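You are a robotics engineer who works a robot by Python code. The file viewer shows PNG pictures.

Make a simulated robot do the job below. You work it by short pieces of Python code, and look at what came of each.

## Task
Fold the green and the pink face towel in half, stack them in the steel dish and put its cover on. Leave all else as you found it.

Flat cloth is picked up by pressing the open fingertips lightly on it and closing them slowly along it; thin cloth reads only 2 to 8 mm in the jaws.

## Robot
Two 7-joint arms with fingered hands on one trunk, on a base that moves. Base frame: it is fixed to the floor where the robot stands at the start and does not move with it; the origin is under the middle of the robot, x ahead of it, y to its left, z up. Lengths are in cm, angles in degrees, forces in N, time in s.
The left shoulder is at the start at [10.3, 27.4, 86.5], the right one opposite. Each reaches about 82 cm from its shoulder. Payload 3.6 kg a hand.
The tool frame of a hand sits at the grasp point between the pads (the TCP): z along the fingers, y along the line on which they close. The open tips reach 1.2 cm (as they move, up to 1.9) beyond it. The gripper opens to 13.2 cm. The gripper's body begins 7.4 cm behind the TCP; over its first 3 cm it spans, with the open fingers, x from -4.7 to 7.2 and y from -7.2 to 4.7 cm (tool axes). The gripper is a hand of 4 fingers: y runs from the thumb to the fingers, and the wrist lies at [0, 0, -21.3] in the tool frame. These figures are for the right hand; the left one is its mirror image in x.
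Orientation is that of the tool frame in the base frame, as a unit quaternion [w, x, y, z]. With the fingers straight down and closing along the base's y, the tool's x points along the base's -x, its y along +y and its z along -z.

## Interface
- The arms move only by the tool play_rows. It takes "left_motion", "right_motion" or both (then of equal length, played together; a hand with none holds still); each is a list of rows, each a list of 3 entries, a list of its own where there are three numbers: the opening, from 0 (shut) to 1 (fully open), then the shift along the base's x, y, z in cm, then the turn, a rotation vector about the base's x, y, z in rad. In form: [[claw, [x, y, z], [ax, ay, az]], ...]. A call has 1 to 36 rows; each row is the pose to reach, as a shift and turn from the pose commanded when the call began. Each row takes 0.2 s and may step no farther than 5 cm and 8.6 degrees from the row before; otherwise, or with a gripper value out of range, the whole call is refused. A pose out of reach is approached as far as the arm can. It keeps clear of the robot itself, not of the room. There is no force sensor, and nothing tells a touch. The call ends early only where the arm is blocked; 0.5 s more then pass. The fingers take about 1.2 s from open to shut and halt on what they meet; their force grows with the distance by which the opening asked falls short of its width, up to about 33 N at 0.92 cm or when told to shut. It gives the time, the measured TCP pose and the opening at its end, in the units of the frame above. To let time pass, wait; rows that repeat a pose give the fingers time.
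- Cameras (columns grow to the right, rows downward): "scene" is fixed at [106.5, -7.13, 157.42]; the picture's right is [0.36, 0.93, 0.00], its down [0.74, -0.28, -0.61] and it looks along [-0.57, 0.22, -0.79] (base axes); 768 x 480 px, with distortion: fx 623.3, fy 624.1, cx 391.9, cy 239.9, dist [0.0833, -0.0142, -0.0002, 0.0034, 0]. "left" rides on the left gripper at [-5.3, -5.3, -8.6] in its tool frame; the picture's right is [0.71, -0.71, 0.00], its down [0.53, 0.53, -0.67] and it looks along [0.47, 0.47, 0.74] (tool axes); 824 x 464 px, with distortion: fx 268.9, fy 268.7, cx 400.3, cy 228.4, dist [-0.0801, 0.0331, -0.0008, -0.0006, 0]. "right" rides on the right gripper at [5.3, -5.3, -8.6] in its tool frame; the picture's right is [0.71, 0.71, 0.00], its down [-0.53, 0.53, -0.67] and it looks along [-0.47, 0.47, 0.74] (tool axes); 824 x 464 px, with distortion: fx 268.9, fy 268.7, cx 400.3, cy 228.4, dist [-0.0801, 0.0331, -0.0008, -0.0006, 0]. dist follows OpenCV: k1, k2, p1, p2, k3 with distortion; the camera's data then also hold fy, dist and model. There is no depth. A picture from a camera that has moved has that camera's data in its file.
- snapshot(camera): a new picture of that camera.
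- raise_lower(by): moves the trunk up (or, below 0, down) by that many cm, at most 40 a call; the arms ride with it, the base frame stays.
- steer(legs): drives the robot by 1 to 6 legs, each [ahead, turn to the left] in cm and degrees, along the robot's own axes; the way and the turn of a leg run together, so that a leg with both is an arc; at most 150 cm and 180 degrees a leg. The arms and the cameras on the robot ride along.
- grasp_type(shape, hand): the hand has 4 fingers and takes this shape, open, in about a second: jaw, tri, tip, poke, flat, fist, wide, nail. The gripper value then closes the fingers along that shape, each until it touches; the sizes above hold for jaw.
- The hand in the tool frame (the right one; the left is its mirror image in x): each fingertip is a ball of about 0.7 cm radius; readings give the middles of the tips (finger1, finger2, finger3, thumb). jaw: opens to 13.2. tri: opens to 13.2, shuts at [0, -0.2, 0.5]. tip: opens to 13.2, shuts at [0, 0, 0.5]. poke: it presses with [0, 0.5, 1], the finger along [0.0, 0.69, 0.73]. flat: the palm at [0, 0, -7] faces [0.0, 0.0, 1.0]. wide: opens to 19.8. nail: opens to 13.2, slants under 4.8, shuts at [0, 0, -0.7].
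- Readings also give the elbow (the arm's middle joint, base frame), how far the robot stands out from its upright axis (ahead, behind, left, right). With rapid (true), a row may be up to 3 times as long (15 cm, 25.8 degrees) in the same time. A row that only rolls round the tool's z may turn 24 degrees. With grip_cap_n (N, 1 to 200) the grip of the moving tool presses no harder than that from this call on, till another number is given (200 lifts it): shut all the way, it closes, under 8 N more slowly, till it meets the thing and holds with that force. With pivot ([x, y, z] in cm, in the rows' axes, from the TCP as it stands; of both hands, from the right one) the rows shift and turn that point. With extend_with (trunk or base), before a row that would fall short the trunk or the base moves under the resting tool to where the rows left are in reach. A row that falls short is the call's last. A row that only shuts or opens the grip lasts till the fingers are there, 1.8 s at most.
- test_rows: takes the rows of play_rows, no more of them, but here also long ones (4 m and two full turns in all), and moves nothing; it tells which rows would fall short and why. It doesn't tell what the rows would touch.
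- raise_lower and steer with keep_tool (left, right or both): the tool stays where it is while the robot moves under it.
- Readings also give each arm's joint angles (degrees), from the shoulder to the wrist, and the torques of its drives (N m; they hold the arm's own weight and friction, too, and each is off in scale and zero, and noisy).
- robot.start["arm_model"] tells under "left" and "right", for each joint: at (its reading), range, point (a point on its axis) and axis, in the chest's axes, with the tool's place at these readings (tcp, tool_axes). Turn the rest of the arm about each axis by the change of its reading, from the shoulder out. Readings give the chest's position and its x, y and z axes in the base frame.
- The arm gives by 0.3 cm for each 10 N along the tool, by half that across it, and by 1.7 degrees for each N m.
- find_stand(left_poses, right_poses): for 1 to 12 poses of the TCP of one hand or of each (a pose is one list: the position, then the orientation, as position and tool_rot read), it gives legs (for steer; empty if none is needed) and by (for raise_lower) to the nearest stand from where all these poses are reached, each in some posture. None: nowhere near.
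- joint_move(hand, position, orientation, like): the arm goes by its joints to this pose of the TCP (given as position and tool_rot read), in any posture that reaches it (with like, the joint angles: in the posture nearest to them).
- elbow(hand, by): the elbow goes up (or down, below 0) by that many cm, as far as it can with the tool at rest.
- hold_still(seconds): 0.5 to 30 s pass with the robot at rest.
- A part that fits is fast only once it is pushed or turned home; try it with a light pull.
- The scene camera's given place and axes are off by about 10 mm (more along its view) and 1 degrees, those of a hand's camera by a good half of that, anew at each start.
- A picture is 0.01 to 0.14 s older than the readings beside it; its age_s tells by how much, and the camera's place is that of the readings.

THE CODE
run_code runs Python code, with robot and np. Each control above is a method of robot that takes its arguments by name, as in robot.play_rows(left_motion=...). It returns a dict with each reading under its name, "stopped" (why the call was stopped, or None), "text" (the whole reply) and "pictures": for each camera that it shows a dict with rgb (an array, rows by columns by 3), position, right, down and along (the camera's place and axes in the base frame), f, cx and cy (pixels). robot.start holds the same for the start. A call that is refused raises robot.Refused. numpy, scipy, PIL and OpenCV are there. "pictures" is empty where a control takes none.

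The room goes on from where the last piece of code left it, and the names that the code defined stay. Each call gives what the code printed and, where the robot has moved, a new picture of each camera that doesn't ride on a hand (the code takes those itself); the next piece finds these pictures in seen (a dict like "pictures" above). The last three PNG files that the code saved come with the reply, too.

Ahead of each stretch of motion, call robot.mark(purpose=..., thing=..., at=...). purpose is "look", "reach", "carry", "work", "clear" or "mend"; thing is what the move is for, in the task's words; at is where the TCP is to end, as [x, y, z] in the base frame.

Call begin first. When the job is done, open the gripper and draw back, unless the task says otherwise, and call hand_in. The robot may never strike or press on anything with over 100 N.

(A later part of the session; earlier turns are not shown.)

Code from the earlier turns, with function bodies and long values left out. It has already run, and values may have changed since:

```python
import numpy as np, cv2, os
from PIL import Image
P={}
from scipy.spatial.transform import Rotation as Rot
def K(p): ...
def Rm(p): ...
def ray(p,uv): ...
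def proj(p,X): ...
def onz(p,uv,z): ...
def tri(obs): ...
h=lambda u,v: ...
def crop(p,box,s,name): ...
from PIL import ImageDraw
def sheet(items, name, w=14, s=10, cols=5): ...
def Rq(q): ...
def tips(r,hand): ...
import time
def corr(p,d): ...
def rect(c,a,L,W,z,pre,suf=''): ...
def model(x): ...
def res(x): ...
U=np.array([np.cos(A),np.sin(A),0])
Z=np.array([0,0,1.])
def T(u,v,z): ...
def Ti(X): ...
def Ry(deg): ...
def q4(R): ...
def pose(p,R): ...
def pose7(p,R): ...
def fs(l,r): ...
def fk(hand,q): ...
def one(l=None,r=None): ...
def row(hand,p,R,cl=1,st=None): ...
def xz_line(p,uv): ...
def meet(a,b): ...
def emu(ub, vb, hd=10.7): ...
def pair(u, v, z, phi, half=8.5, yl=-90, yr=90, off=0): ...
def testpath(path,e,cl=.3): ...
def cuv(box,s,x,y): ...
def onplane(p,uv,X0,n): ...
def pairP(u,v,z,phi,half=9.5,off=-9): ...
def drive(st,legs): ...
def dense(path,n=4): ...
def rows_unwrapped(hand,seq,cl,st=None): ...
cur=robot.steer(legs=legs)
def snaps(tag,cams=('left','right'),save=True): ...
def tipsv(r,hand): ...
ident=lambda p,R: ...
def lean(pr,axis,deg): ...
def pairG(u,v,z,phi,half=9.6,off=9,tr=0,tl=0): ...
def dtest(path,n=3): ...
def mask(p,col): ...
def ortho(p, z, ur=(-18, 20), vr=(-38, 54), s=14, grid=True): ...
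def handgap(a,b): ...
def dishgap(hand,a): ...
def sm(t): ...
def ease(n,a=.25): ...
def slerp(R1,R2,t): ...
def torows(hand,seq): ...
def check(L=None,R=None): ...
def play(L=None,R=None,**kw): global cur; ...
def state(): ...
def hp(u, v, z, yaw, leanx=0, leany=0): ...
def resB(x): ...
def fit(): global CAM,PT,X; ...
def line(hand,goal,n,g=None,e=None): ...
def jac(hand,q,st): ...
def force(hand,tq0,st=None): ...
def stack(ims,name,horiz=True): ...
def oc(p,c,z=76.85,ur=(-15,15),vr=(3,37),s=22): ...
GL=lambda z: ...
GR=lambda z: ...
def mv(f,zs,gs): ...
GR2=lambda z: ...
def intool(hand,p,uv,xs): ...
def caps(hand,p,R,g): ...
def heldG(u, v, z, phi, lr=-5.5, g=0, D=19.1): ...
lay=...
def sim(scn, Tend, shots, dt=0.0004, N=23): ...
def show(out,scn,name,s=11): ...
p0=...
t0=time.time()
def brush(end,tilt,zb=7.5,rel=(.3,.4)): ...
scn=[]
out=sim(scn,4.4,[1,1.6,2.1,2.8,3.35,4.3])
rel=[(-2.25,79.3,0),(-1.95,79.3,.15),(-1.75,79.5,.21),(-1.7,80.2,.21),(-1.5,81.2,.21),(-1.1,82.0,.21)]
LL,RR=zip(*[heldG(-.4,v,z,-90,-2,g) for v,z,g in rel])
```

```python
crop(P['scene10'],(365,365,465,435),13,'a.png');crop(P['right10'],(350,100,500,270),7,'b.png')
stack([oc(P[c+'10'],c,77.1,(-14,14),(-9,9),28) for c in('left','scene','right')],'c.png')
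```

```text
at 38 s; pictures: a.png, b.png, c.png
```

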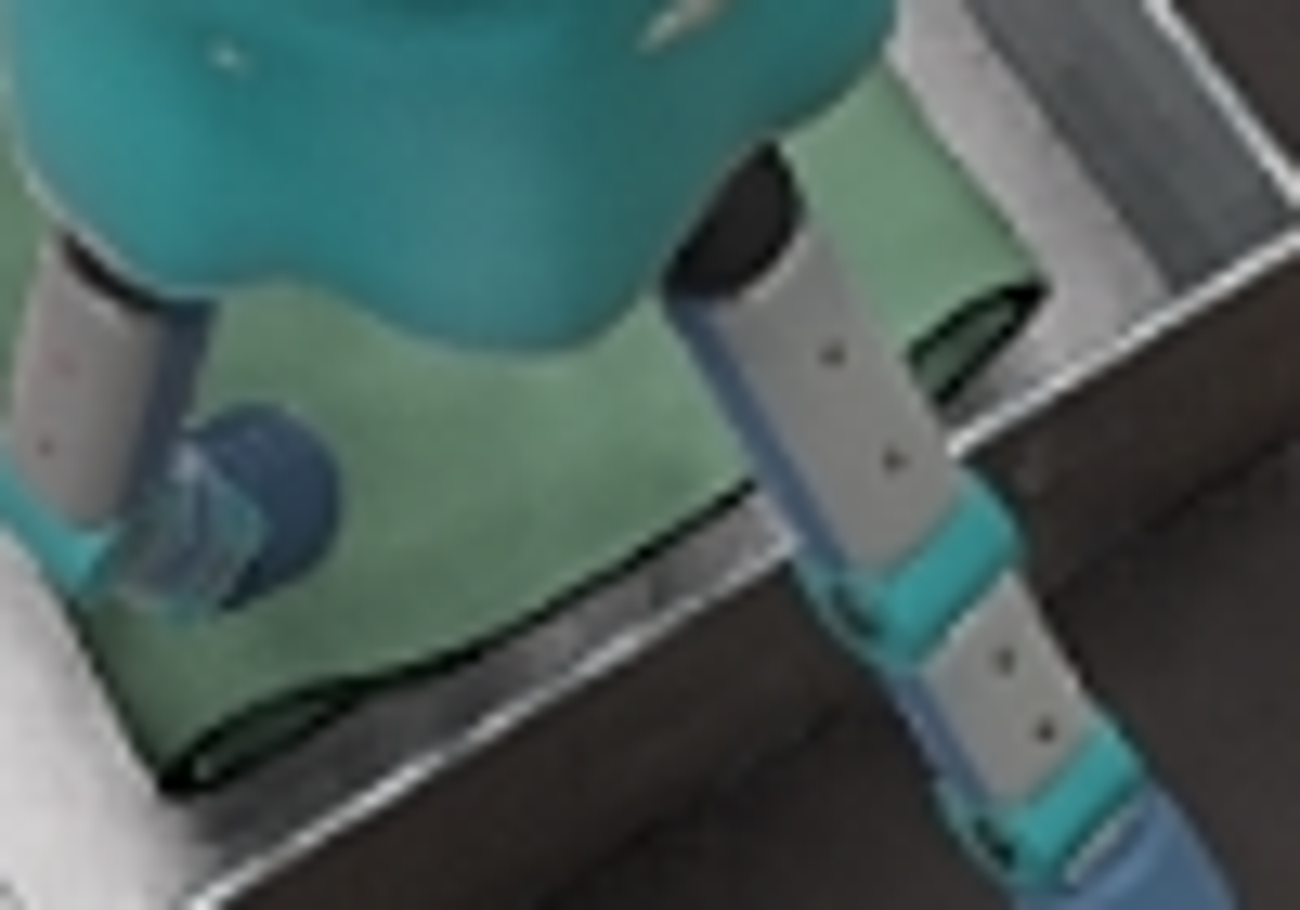

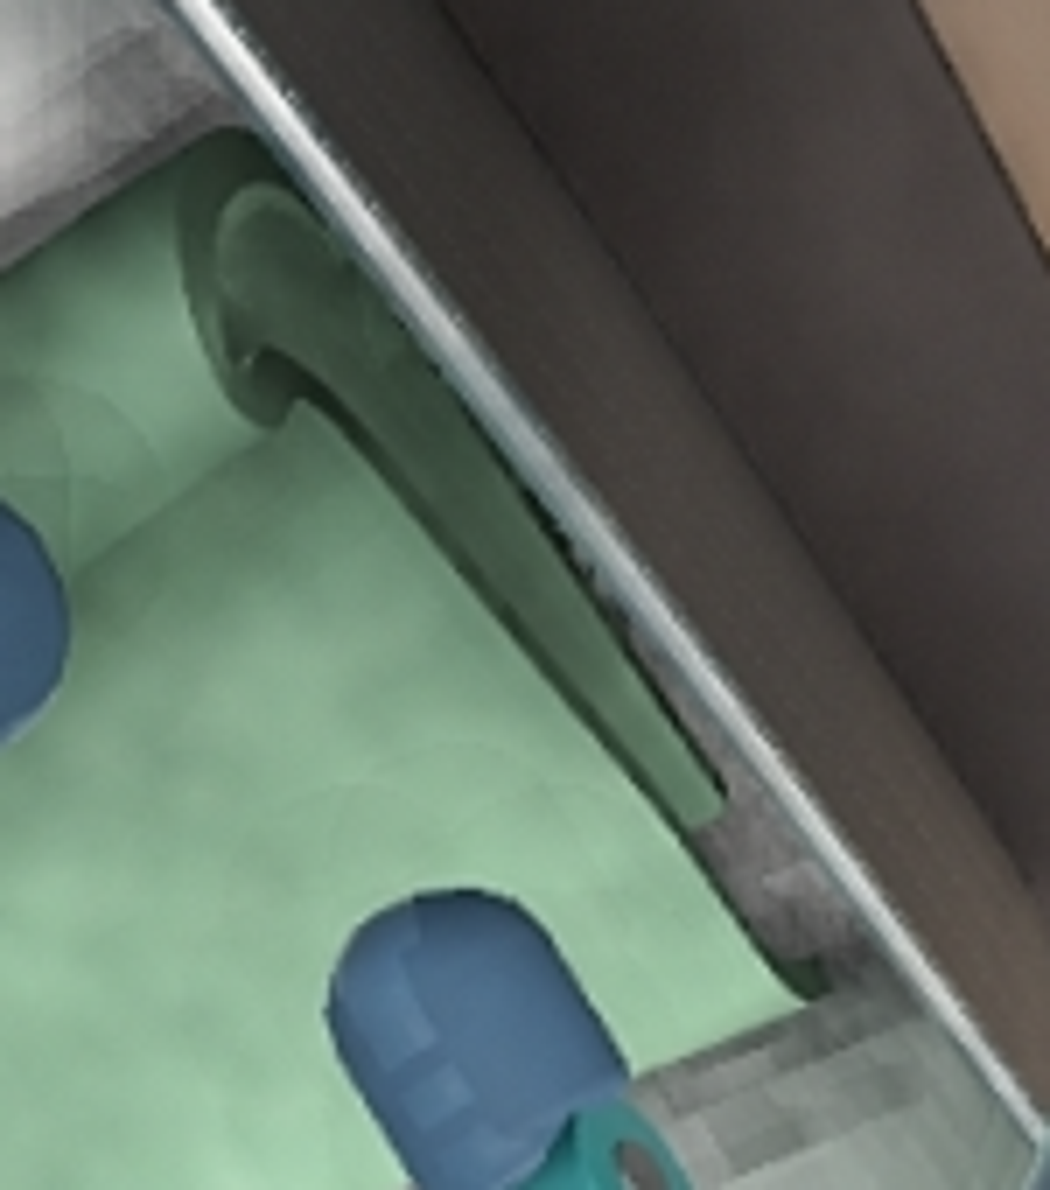

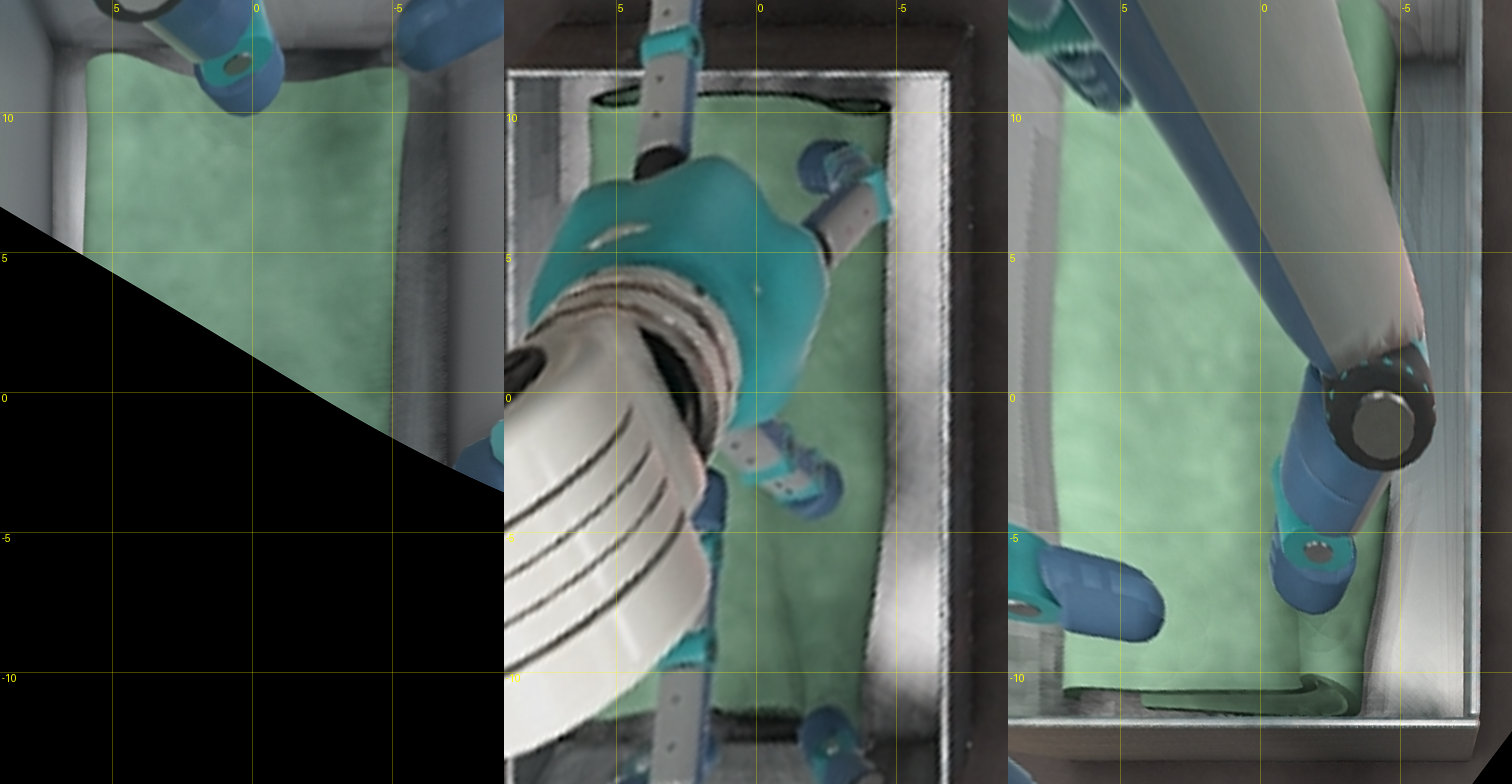

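```python
TQ={hd:np.array(P and cur[hd+'_joint torques']) for hd in('left','right')}
pts=[(-.5,81.9,.17),(.4,81.0,.13),(.9,79.7,.1),(1.0,78.7,.1),(1.0,78.25,.1),(1.0,78.12,.1)]
LL,RR=zip(*[heldG(-.2,v,z,-90,-1,g,D=18.4) for v,z,g in pts]);check(list(LL),list(RR))
robot.mark(purpose='mend',thing='green face towel',at=list(map(float,heldG(-.2,-1.6,78.3,-90,D=18.4)[0][0])))
play(list(LL),list(RR));snaps('11')
for hd in TQ: print(force(hd,TQ[hd])[:2])
```

```text
left step 1.39 0.0 dish gap [2.4 2.2 2.  1.4 1.3 1.3]
right step 1.39 1.0 dish gap [2.2 2.  1.9 1.3 1.2 1.2]
hand gap [1.7 1.7 1.7 1.7 1.7 1.7]
every row is in reach
t 39.5 stopped None
left [ 8.83  0.97 78.25] err [-0.16 -0.06  0.13] [-0.05  0.22  0.06] gap 1.32 
  tips [[-8.63, 0.05, -0.21], [0.01, 0.62, 0.09], [8.81, -0.04, -0.26], [0.06, -0.81, 0.26]] 
  tq [15.02, 3.6, 4.91, -1.53, -0.02, 0.05, 0.03] q [124.1, 34.2, -82.4, 73.8, 111.3, -92.1, -9.1]
right [-9.44  0.98 78.33] err [-0.04 -0.03  0.33] [-0.08  0.17 -0.26] gap 1.12 
  tips [[9.0, -0.03, -0.46], [0.01, 0.47, 0.25], [-8.77, 0.01, -0.33], [-0.07, -0.9, 0.31]] 
  tq [10.34, 4.22, 4.27, -2.29, 0.16, 0.04, 0.0] q [140.1, 33.0, -87.3, 105.2, 122.7, -76.1, -2.6]
(array([-0.03,  0.84,  0.43]), 0.3205655427278128)
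(array([ 0.14,  1.29, -0.59]), -0.10444684748839476)
at 39 s; pictures: scene, left.png, right.png
```

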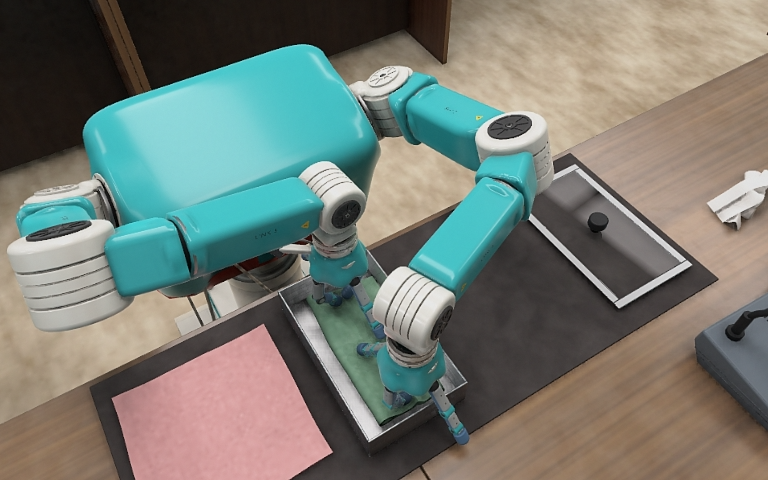

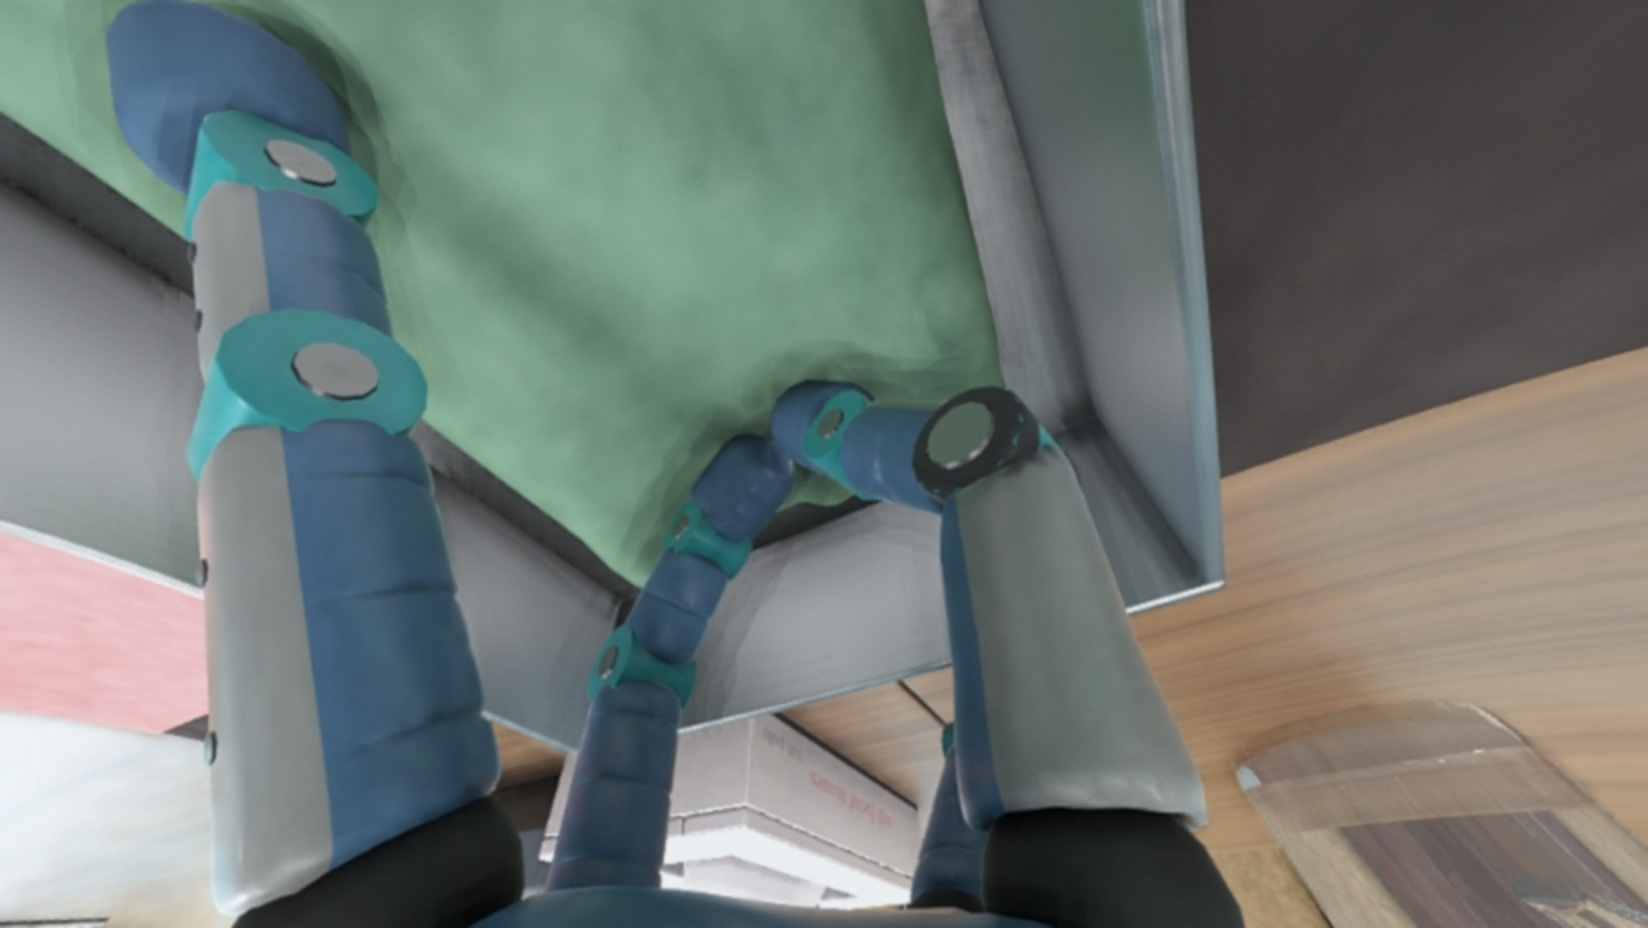

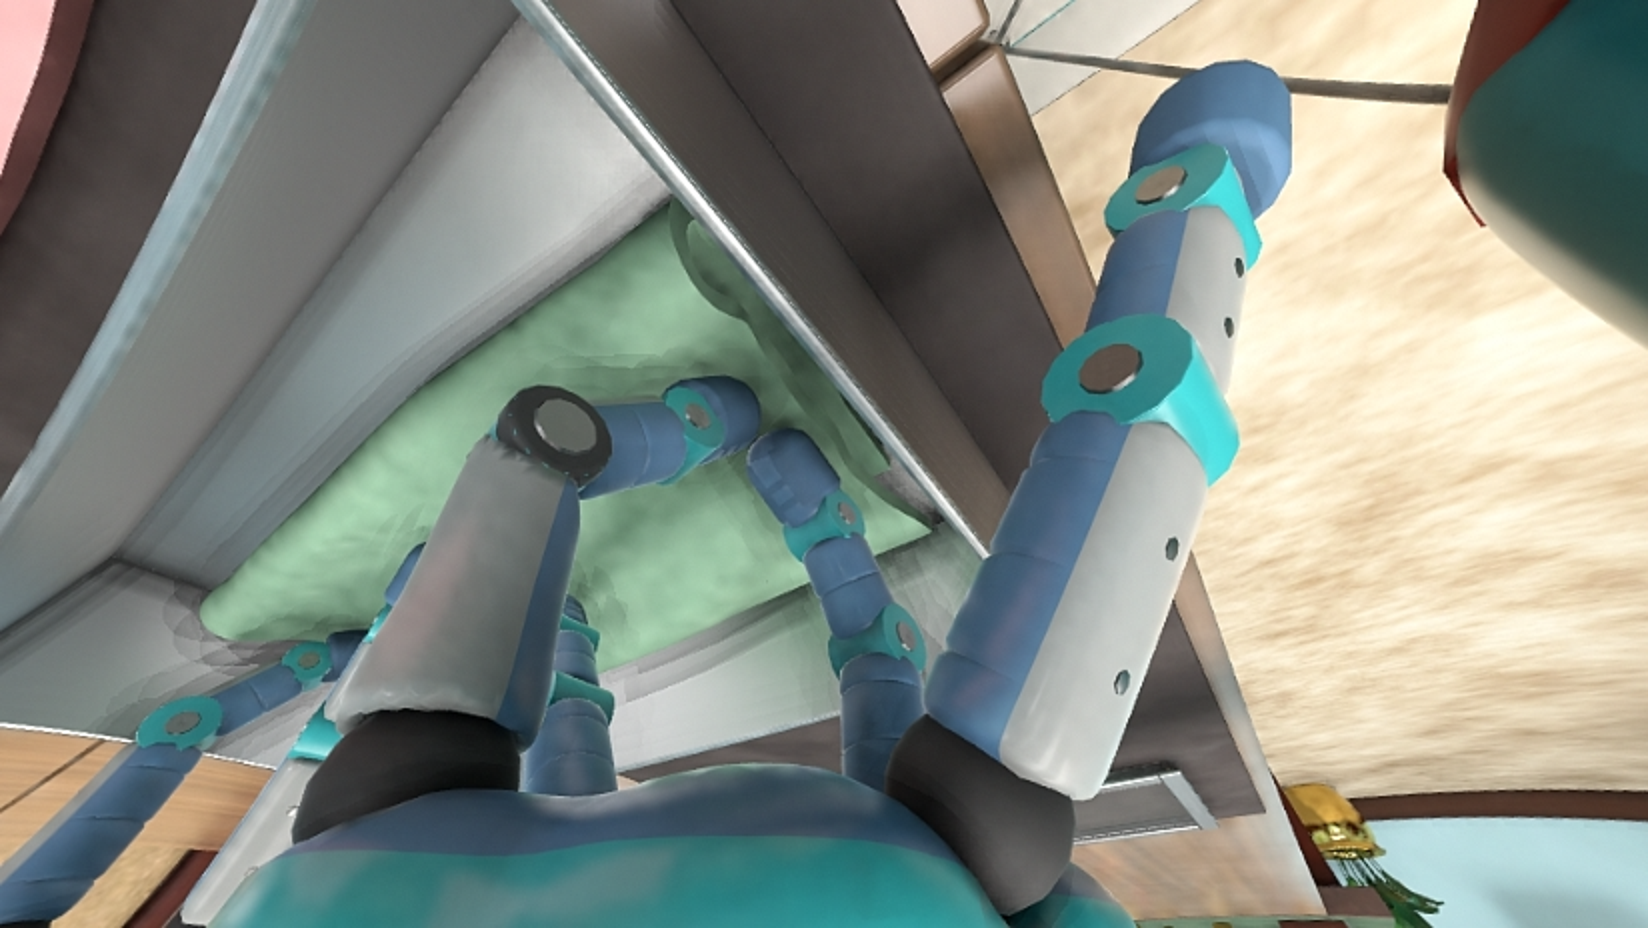

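```python
P['scene11']=seen['scene'];crop(P['scene11'],(365,365,465,435),13,'a.png');crop(P['right11'],(320,80,500,290),6,'b.png')
stack([oc(P[c+'11'],c,77.1,(-14,14),(-9,9),28) for c in('left','scene','right')],'c.png')
```

```text
at 39 s; pictures: a.png, b.png, c.png
```

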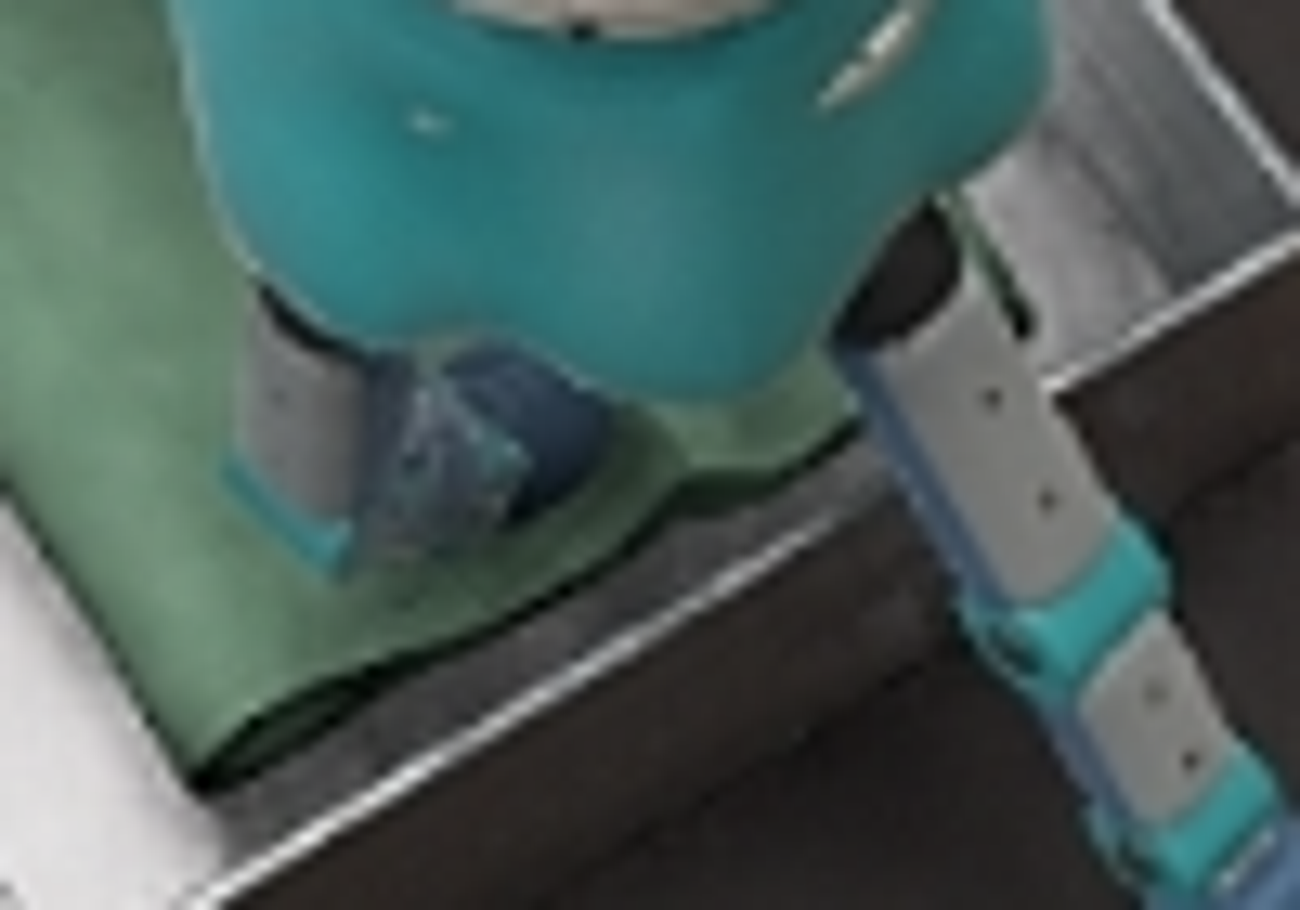

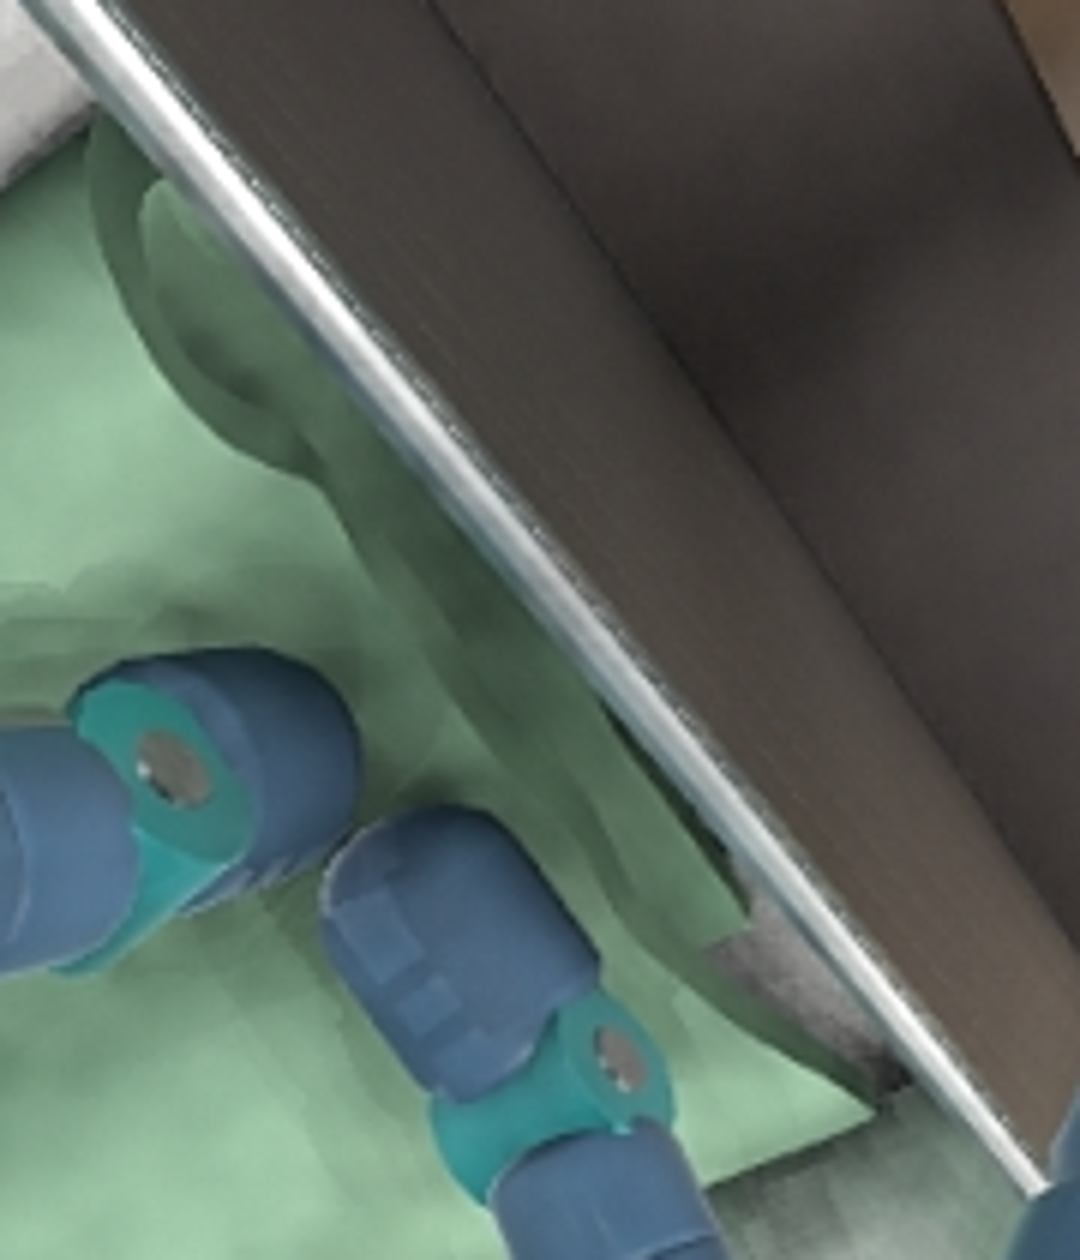

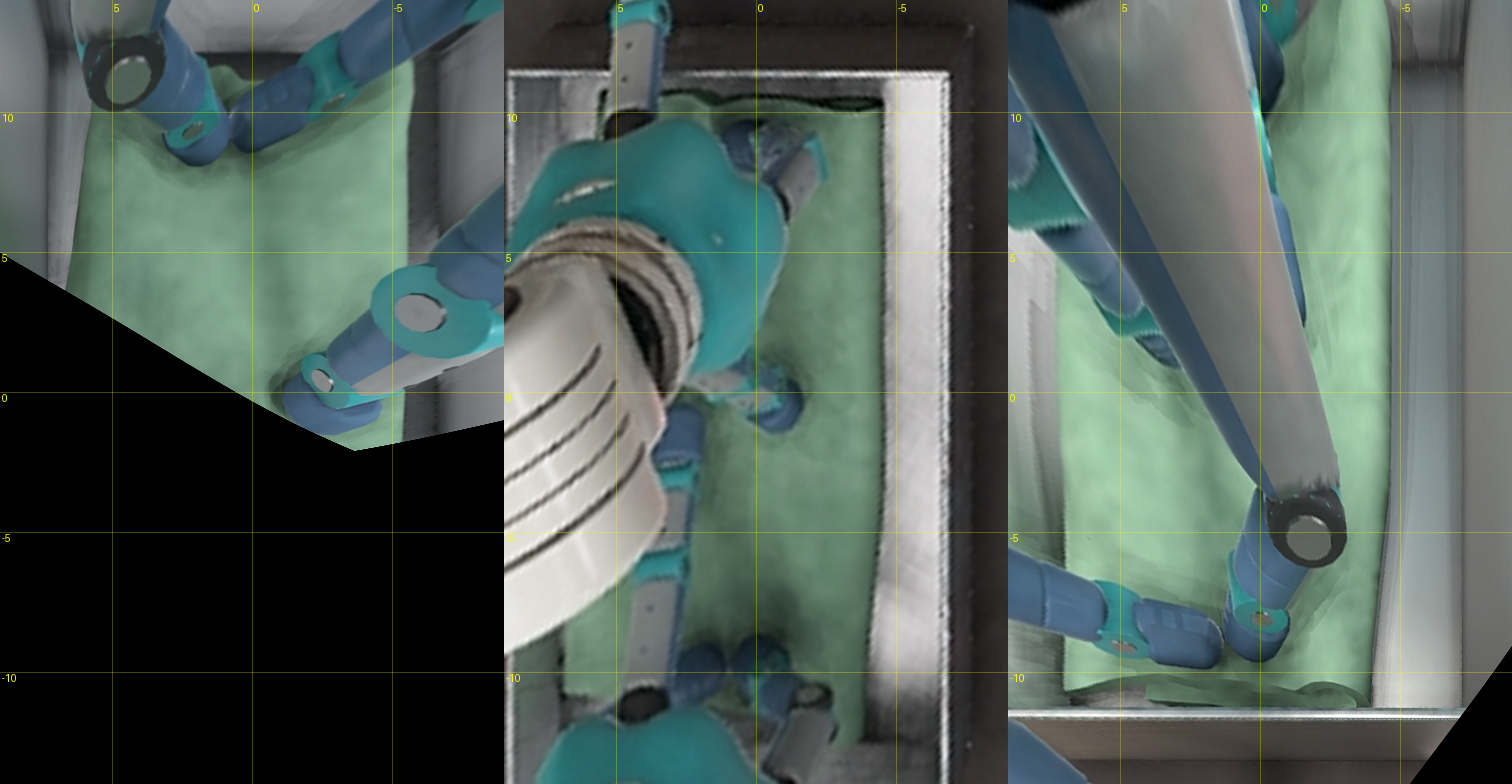

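```python
pts=[(.8,78.06),(.2,78.04),(-.5,78.04),(-1.1,78.04),(-1.45,78.04)]
LL,RR=zip(*[heldG(-.2,v,z,-90,-1,.1,D=18.4) for v,z in pts]);RR=[(p-.08*Z,R_,g) for p,R_,g in RR]
print([round(dishgap('left',a),1) for a in LL],[round(dishgap('right',a),1) for a in RR])
play(list(LL),list(RR));snaps('12',save=False);snaps('12',['scene'],False)
for hd in TQ: print(force(hd,TQ[hd])[:2])
crop(P['scene12'],(355,365,465,440),12,'a.png');crop(P['right12'],(300,80,520,320),5,'b.png')
stack([oc(P[c+'12'],c,77.1,(-14,14),(-9,9),28) for c in('left','scene','right')],'c.png')
```

```text
[np.float64(1.4), np.float64(1.4), np.float64(1.4), np.float64(1.3), np.float64(0.9)] [np.float64(1.4), np.float64(1.7), np.float64(1.7), np.float64(1.2), np.float64(0.8)]
t 41.0 stopped None
left [ 8.82 -1.54 78.29] err [-0.16 -0.13  0.25] [-0.05  0.22  0.06] gap 0.99 
  tips [[-9.36, 0.04, -0.83], [-0.02, 0.83, 0.22], [9.27, 0.01, -0.69], [-0.1, -1.02, 0.38]] 
  tq [14.0, 3.46, 4.41, -1.13, 0.06, 0.25, 0.08] q [124.7, 29.8, -82.0, 69.1, 111.0, -92.6, -9.0]
right [-9.42 -1.26 78.26] err [-0.05  0.18  0.42] [ 0.15  0.21 -0.14] gap 0.99 
  tips [[9.12, 0.0, -0.49], [-0.12, 0.8, 0.41], [-9.37, 0.01, -0.63], [0.03, -0.89, 0.36]] 
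  tq [8.76, 2.87, 3.01, -1.44, 0.2, -0.34, -0.03] q [139.2, 37.3, -87.2, 109.7, 121.8, -75.8, -2.4]
(array([0.07, 0.66, 2.43]), 2.3702952141741567)
(array([0.51, 1.55, 4.81]), 5.488002093224004)
at 41 s; pictures: scene, a.png, b.png, c.png
```

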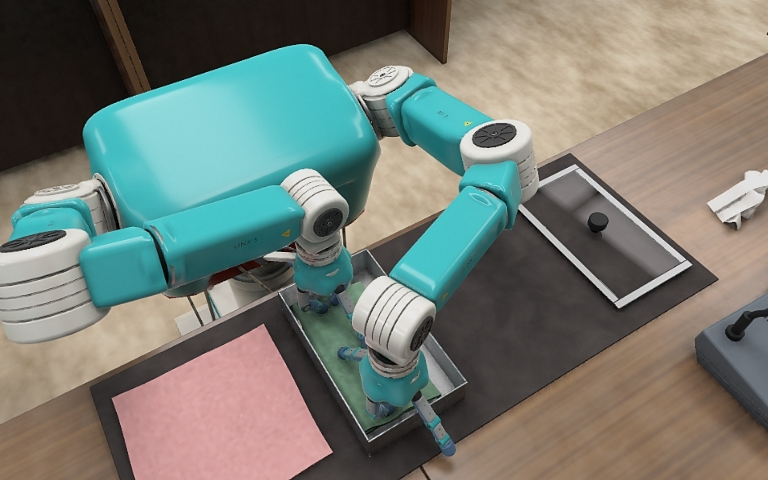

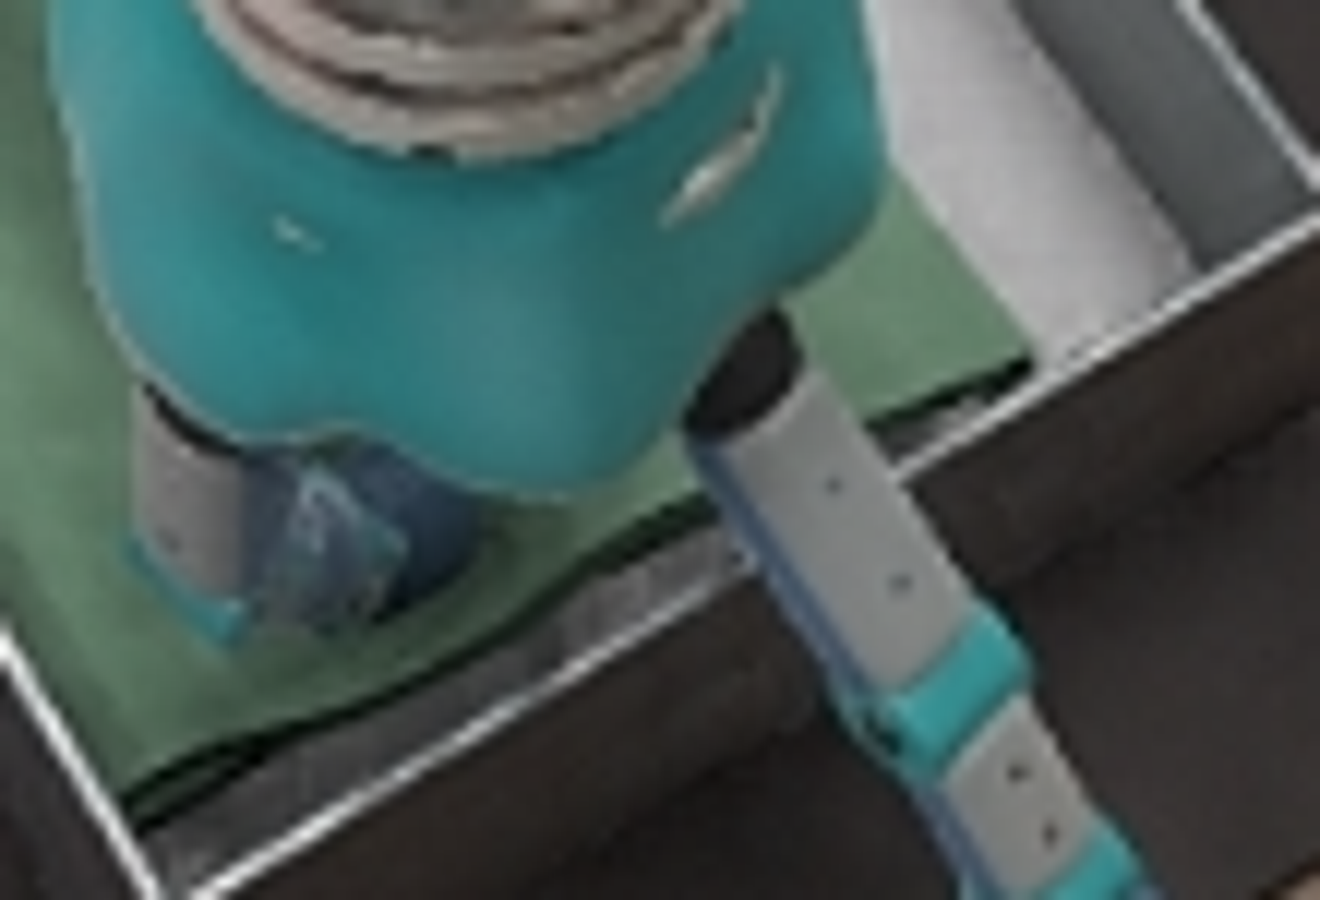

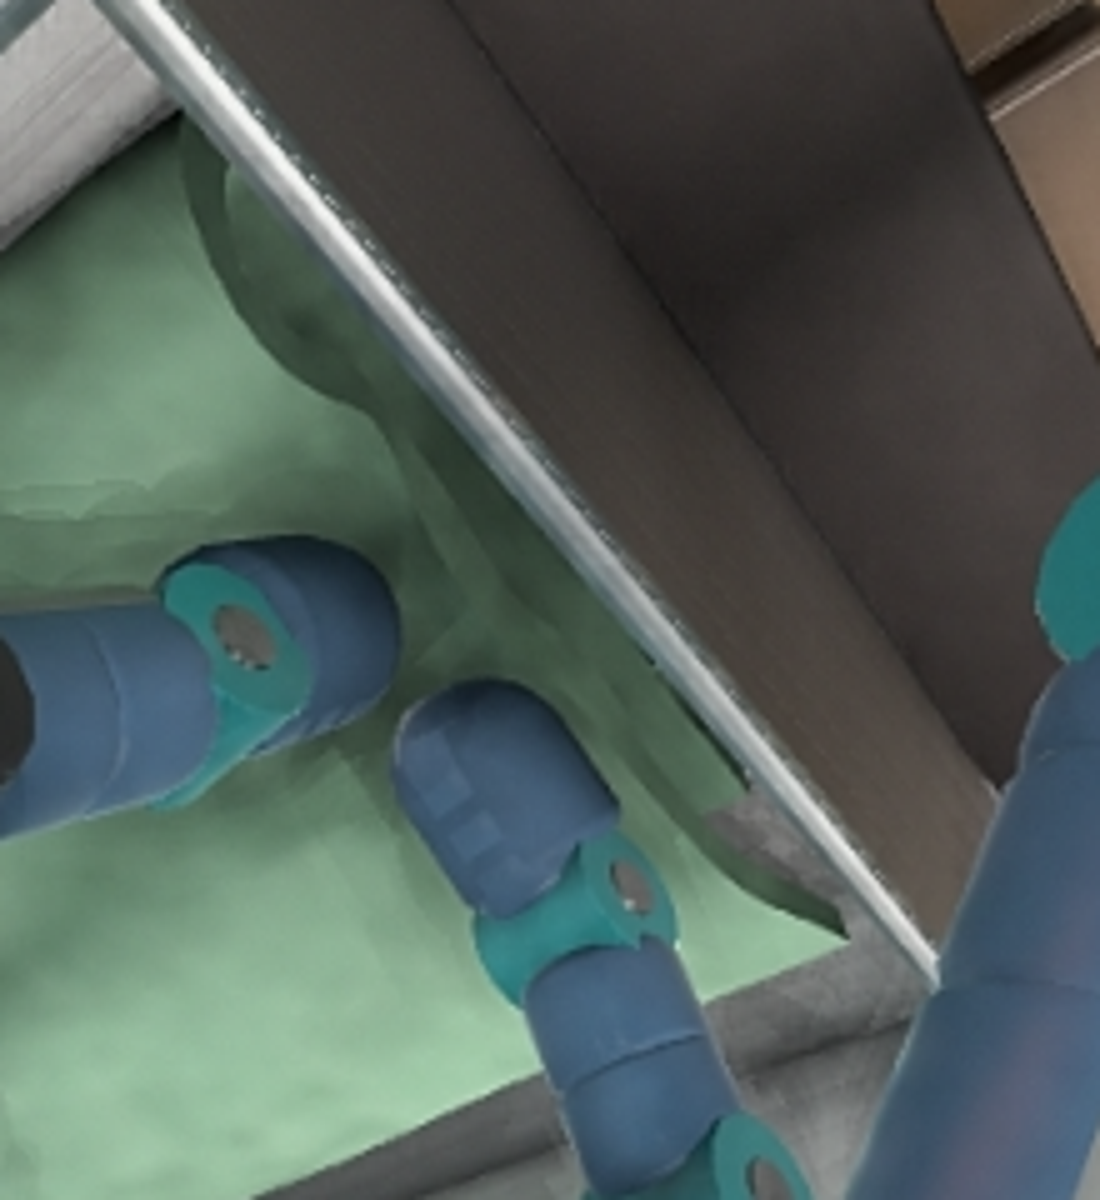

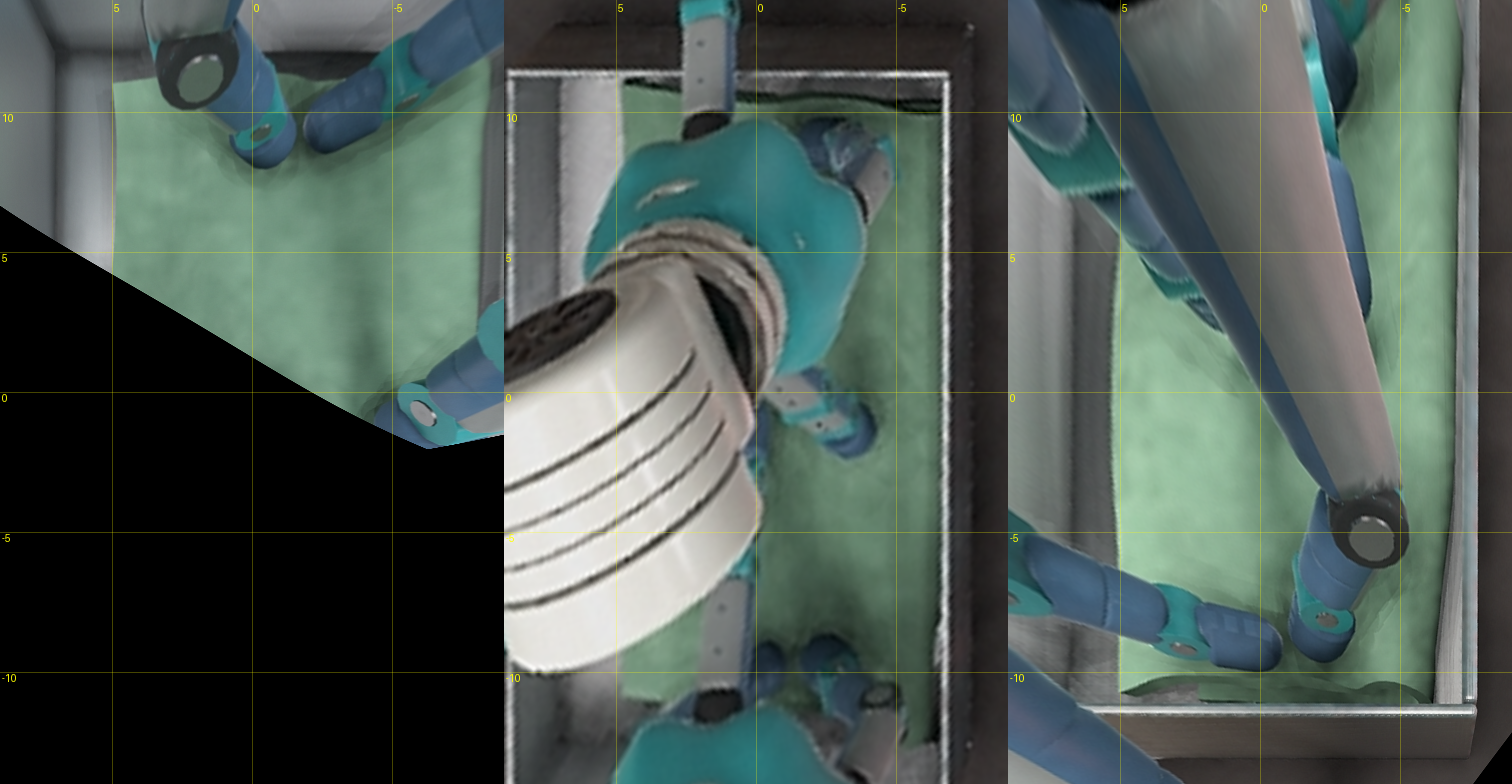

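```python
def HL(u,v,z,g,tilt=0,yaw=-165.8):
    p,R_=hp(u,v,z,yaw);return (p,Rot.from_rotvec(U*np.radians(tilt))*R_,g)   # tilt>0: wrist to -v
def HR(u,v,z,g,tilt=0,yaw=8.2,lr=-1):
    p,R_=hp(u,v,z,yaw,leany=lr);return (p,Rot.from_rotvec(U*np.radians(tilt))*R_,g)
print(Ti(HL(9,0,78,0,10)[0]+HL(9,0,78,0,10)[1].apply([0,0,-21.3])))
G1=.28
e=ease(6)
L=[HL(9,-1.45+4.0*t,78.04+.1*t,.1,6*t) for t in e];Rr=[HR(-9.4,-1.45+3.45*t,77.92+.04*t,.1,2*t) for t in e]
L+=[HL(9,2.3,79.1,.1,5),HL(9,1.2,79.9,.2,3),HL(9,-.3,80.1,G1,1),HL(9,-1.15,79.7,G1),HL(9,-1.3,78.9,G1),HL(9,-1.3,78.25,G1),HL(9,-1.3,77.95,G1)]
Rr+=[HR(-9.4,1.85,79.0,.1,2),HR(-9.4,.9,79.8,.2,1),HR(-9.4,-.4,80.0,G1),HR(-9.4,-1.15,79.6,G1),HR(-9.4,-1.3,78.8,G1),HR(-9.4,-1.3,78.15,G1),HR(-9.4,-1.3,77.85,G1)]
check(L,Rr)
L2=[HL(9,v,z,0) for v,z in[(-1.3,82),(-3,86),(-5.6,88),(-5.6,86),(2,79.3)]];R2=[HR(-9.4,v,z,0) for v,z in[(-1.3,82),(-3,86),(-5.6,88),(-5.6,86),(2,79.3)]]
check(L+L2,Rr+R2)
```

```text
[ 9.   -3.7  98.98]
left step 1.51 2.0 dish gap [1.3 1.5 1.5 1.3 0.6 0.3 0.9 1.8 1.9 1.4 1.  0.8 0.7]
right step 1.32 1.0 dish gap [1.2 1.7 1.7 1.3 0.7 0.3 0.9 1.8 1.8 1.3 0.9 0.7 0.6]
hand gap [1.7 1.6 1.5 1.4 1.3 1.3 1.3 1.5 1.6 1.7 1.7 1.7 1.7]
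every row is in reach
left step 10.13 2.0 dish gap [1.3 1.5 1.5 1.3 0.6 0.3 0.9 1.8 1.9 1.4 1.  0.8 0.7 2.6 3.9 5.3 3.3 1. ]
right step 10.13 1.0 dish gap [1.2 1.7 1.7 1.3 0.7 0.3 0.9 1.8 1.8 1.3 0.9 0.7 0.6 2.3 4.4 5.4 3.4 1. ]
hand gap [1.7 1.6 1.5 1.4 1.3 1.3 1.3 1.5 1.6 1.7 1.7 1.7 1.7 2.2 2.2 2.2 2.2 2.2]
every row is in reach
at 41 s; pictures: scene
```

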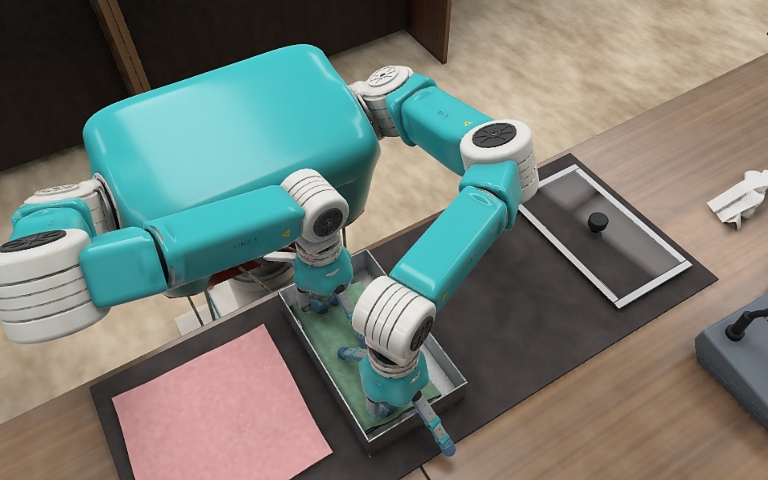

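```python
robot.mark(purpose='mend',thing='green face towel',at=list(map(float,L[-1][0])))
play(L[:10],Rr[:10]);snaps('13',save=False);snaps('13',['scene'],False)
def views(tag,z=77.1,b1=(345,360,475,445),b2=(280,60,540,330)):
    crop(P['scene'+tag],b1,10,'a.png');crop(P['right'+tag],b2,4,'b.png')
    stack([oc(P[c+tag],c,z,(-14,14),(-9,9),28) for c in('left','scene','right')],'c.png')
views('13')
```

```text
t 43.5 stopped None
left [ 8.9  -1.19 79.94] err [-0.09 -0.06  0.24] [ 0.14 -0.09 -0.08] gap 3.67 
  tips [[-9.52, -0.03, -1.06], [-0.02, 2.44, 0.45], [9.66, -0.01, -0.96], [0.01, -2.52, 0.49]] 
  tq [15.52, 4.75, 5.26, -1.22, 0.02, 0.03, 0.08] q [126.7, 30.4, -82.3, 68.5, 112.3, -93.8, -9.7]
right [-9.49 -1.18 79.98] err [-0.09 -0.04  0.38] [0.15 0.21 0.1 ] gap 3.67 
  tips [[9.61, 0.03, -1.01], [-0.04, 2.5, 0.53], [-9.65, 0.02, -1.0], [0.06, -2.54, 0.48]] 
  tq [10.68, 3.56, 4.63, -2.94, 0.14, -0.05, -0.02] q [141.2, 37.7, -86.6, 108.1, 124.4, -77.3, -4.1]
at 43 s; pictures: scene, a.png, b.png, c.png
```

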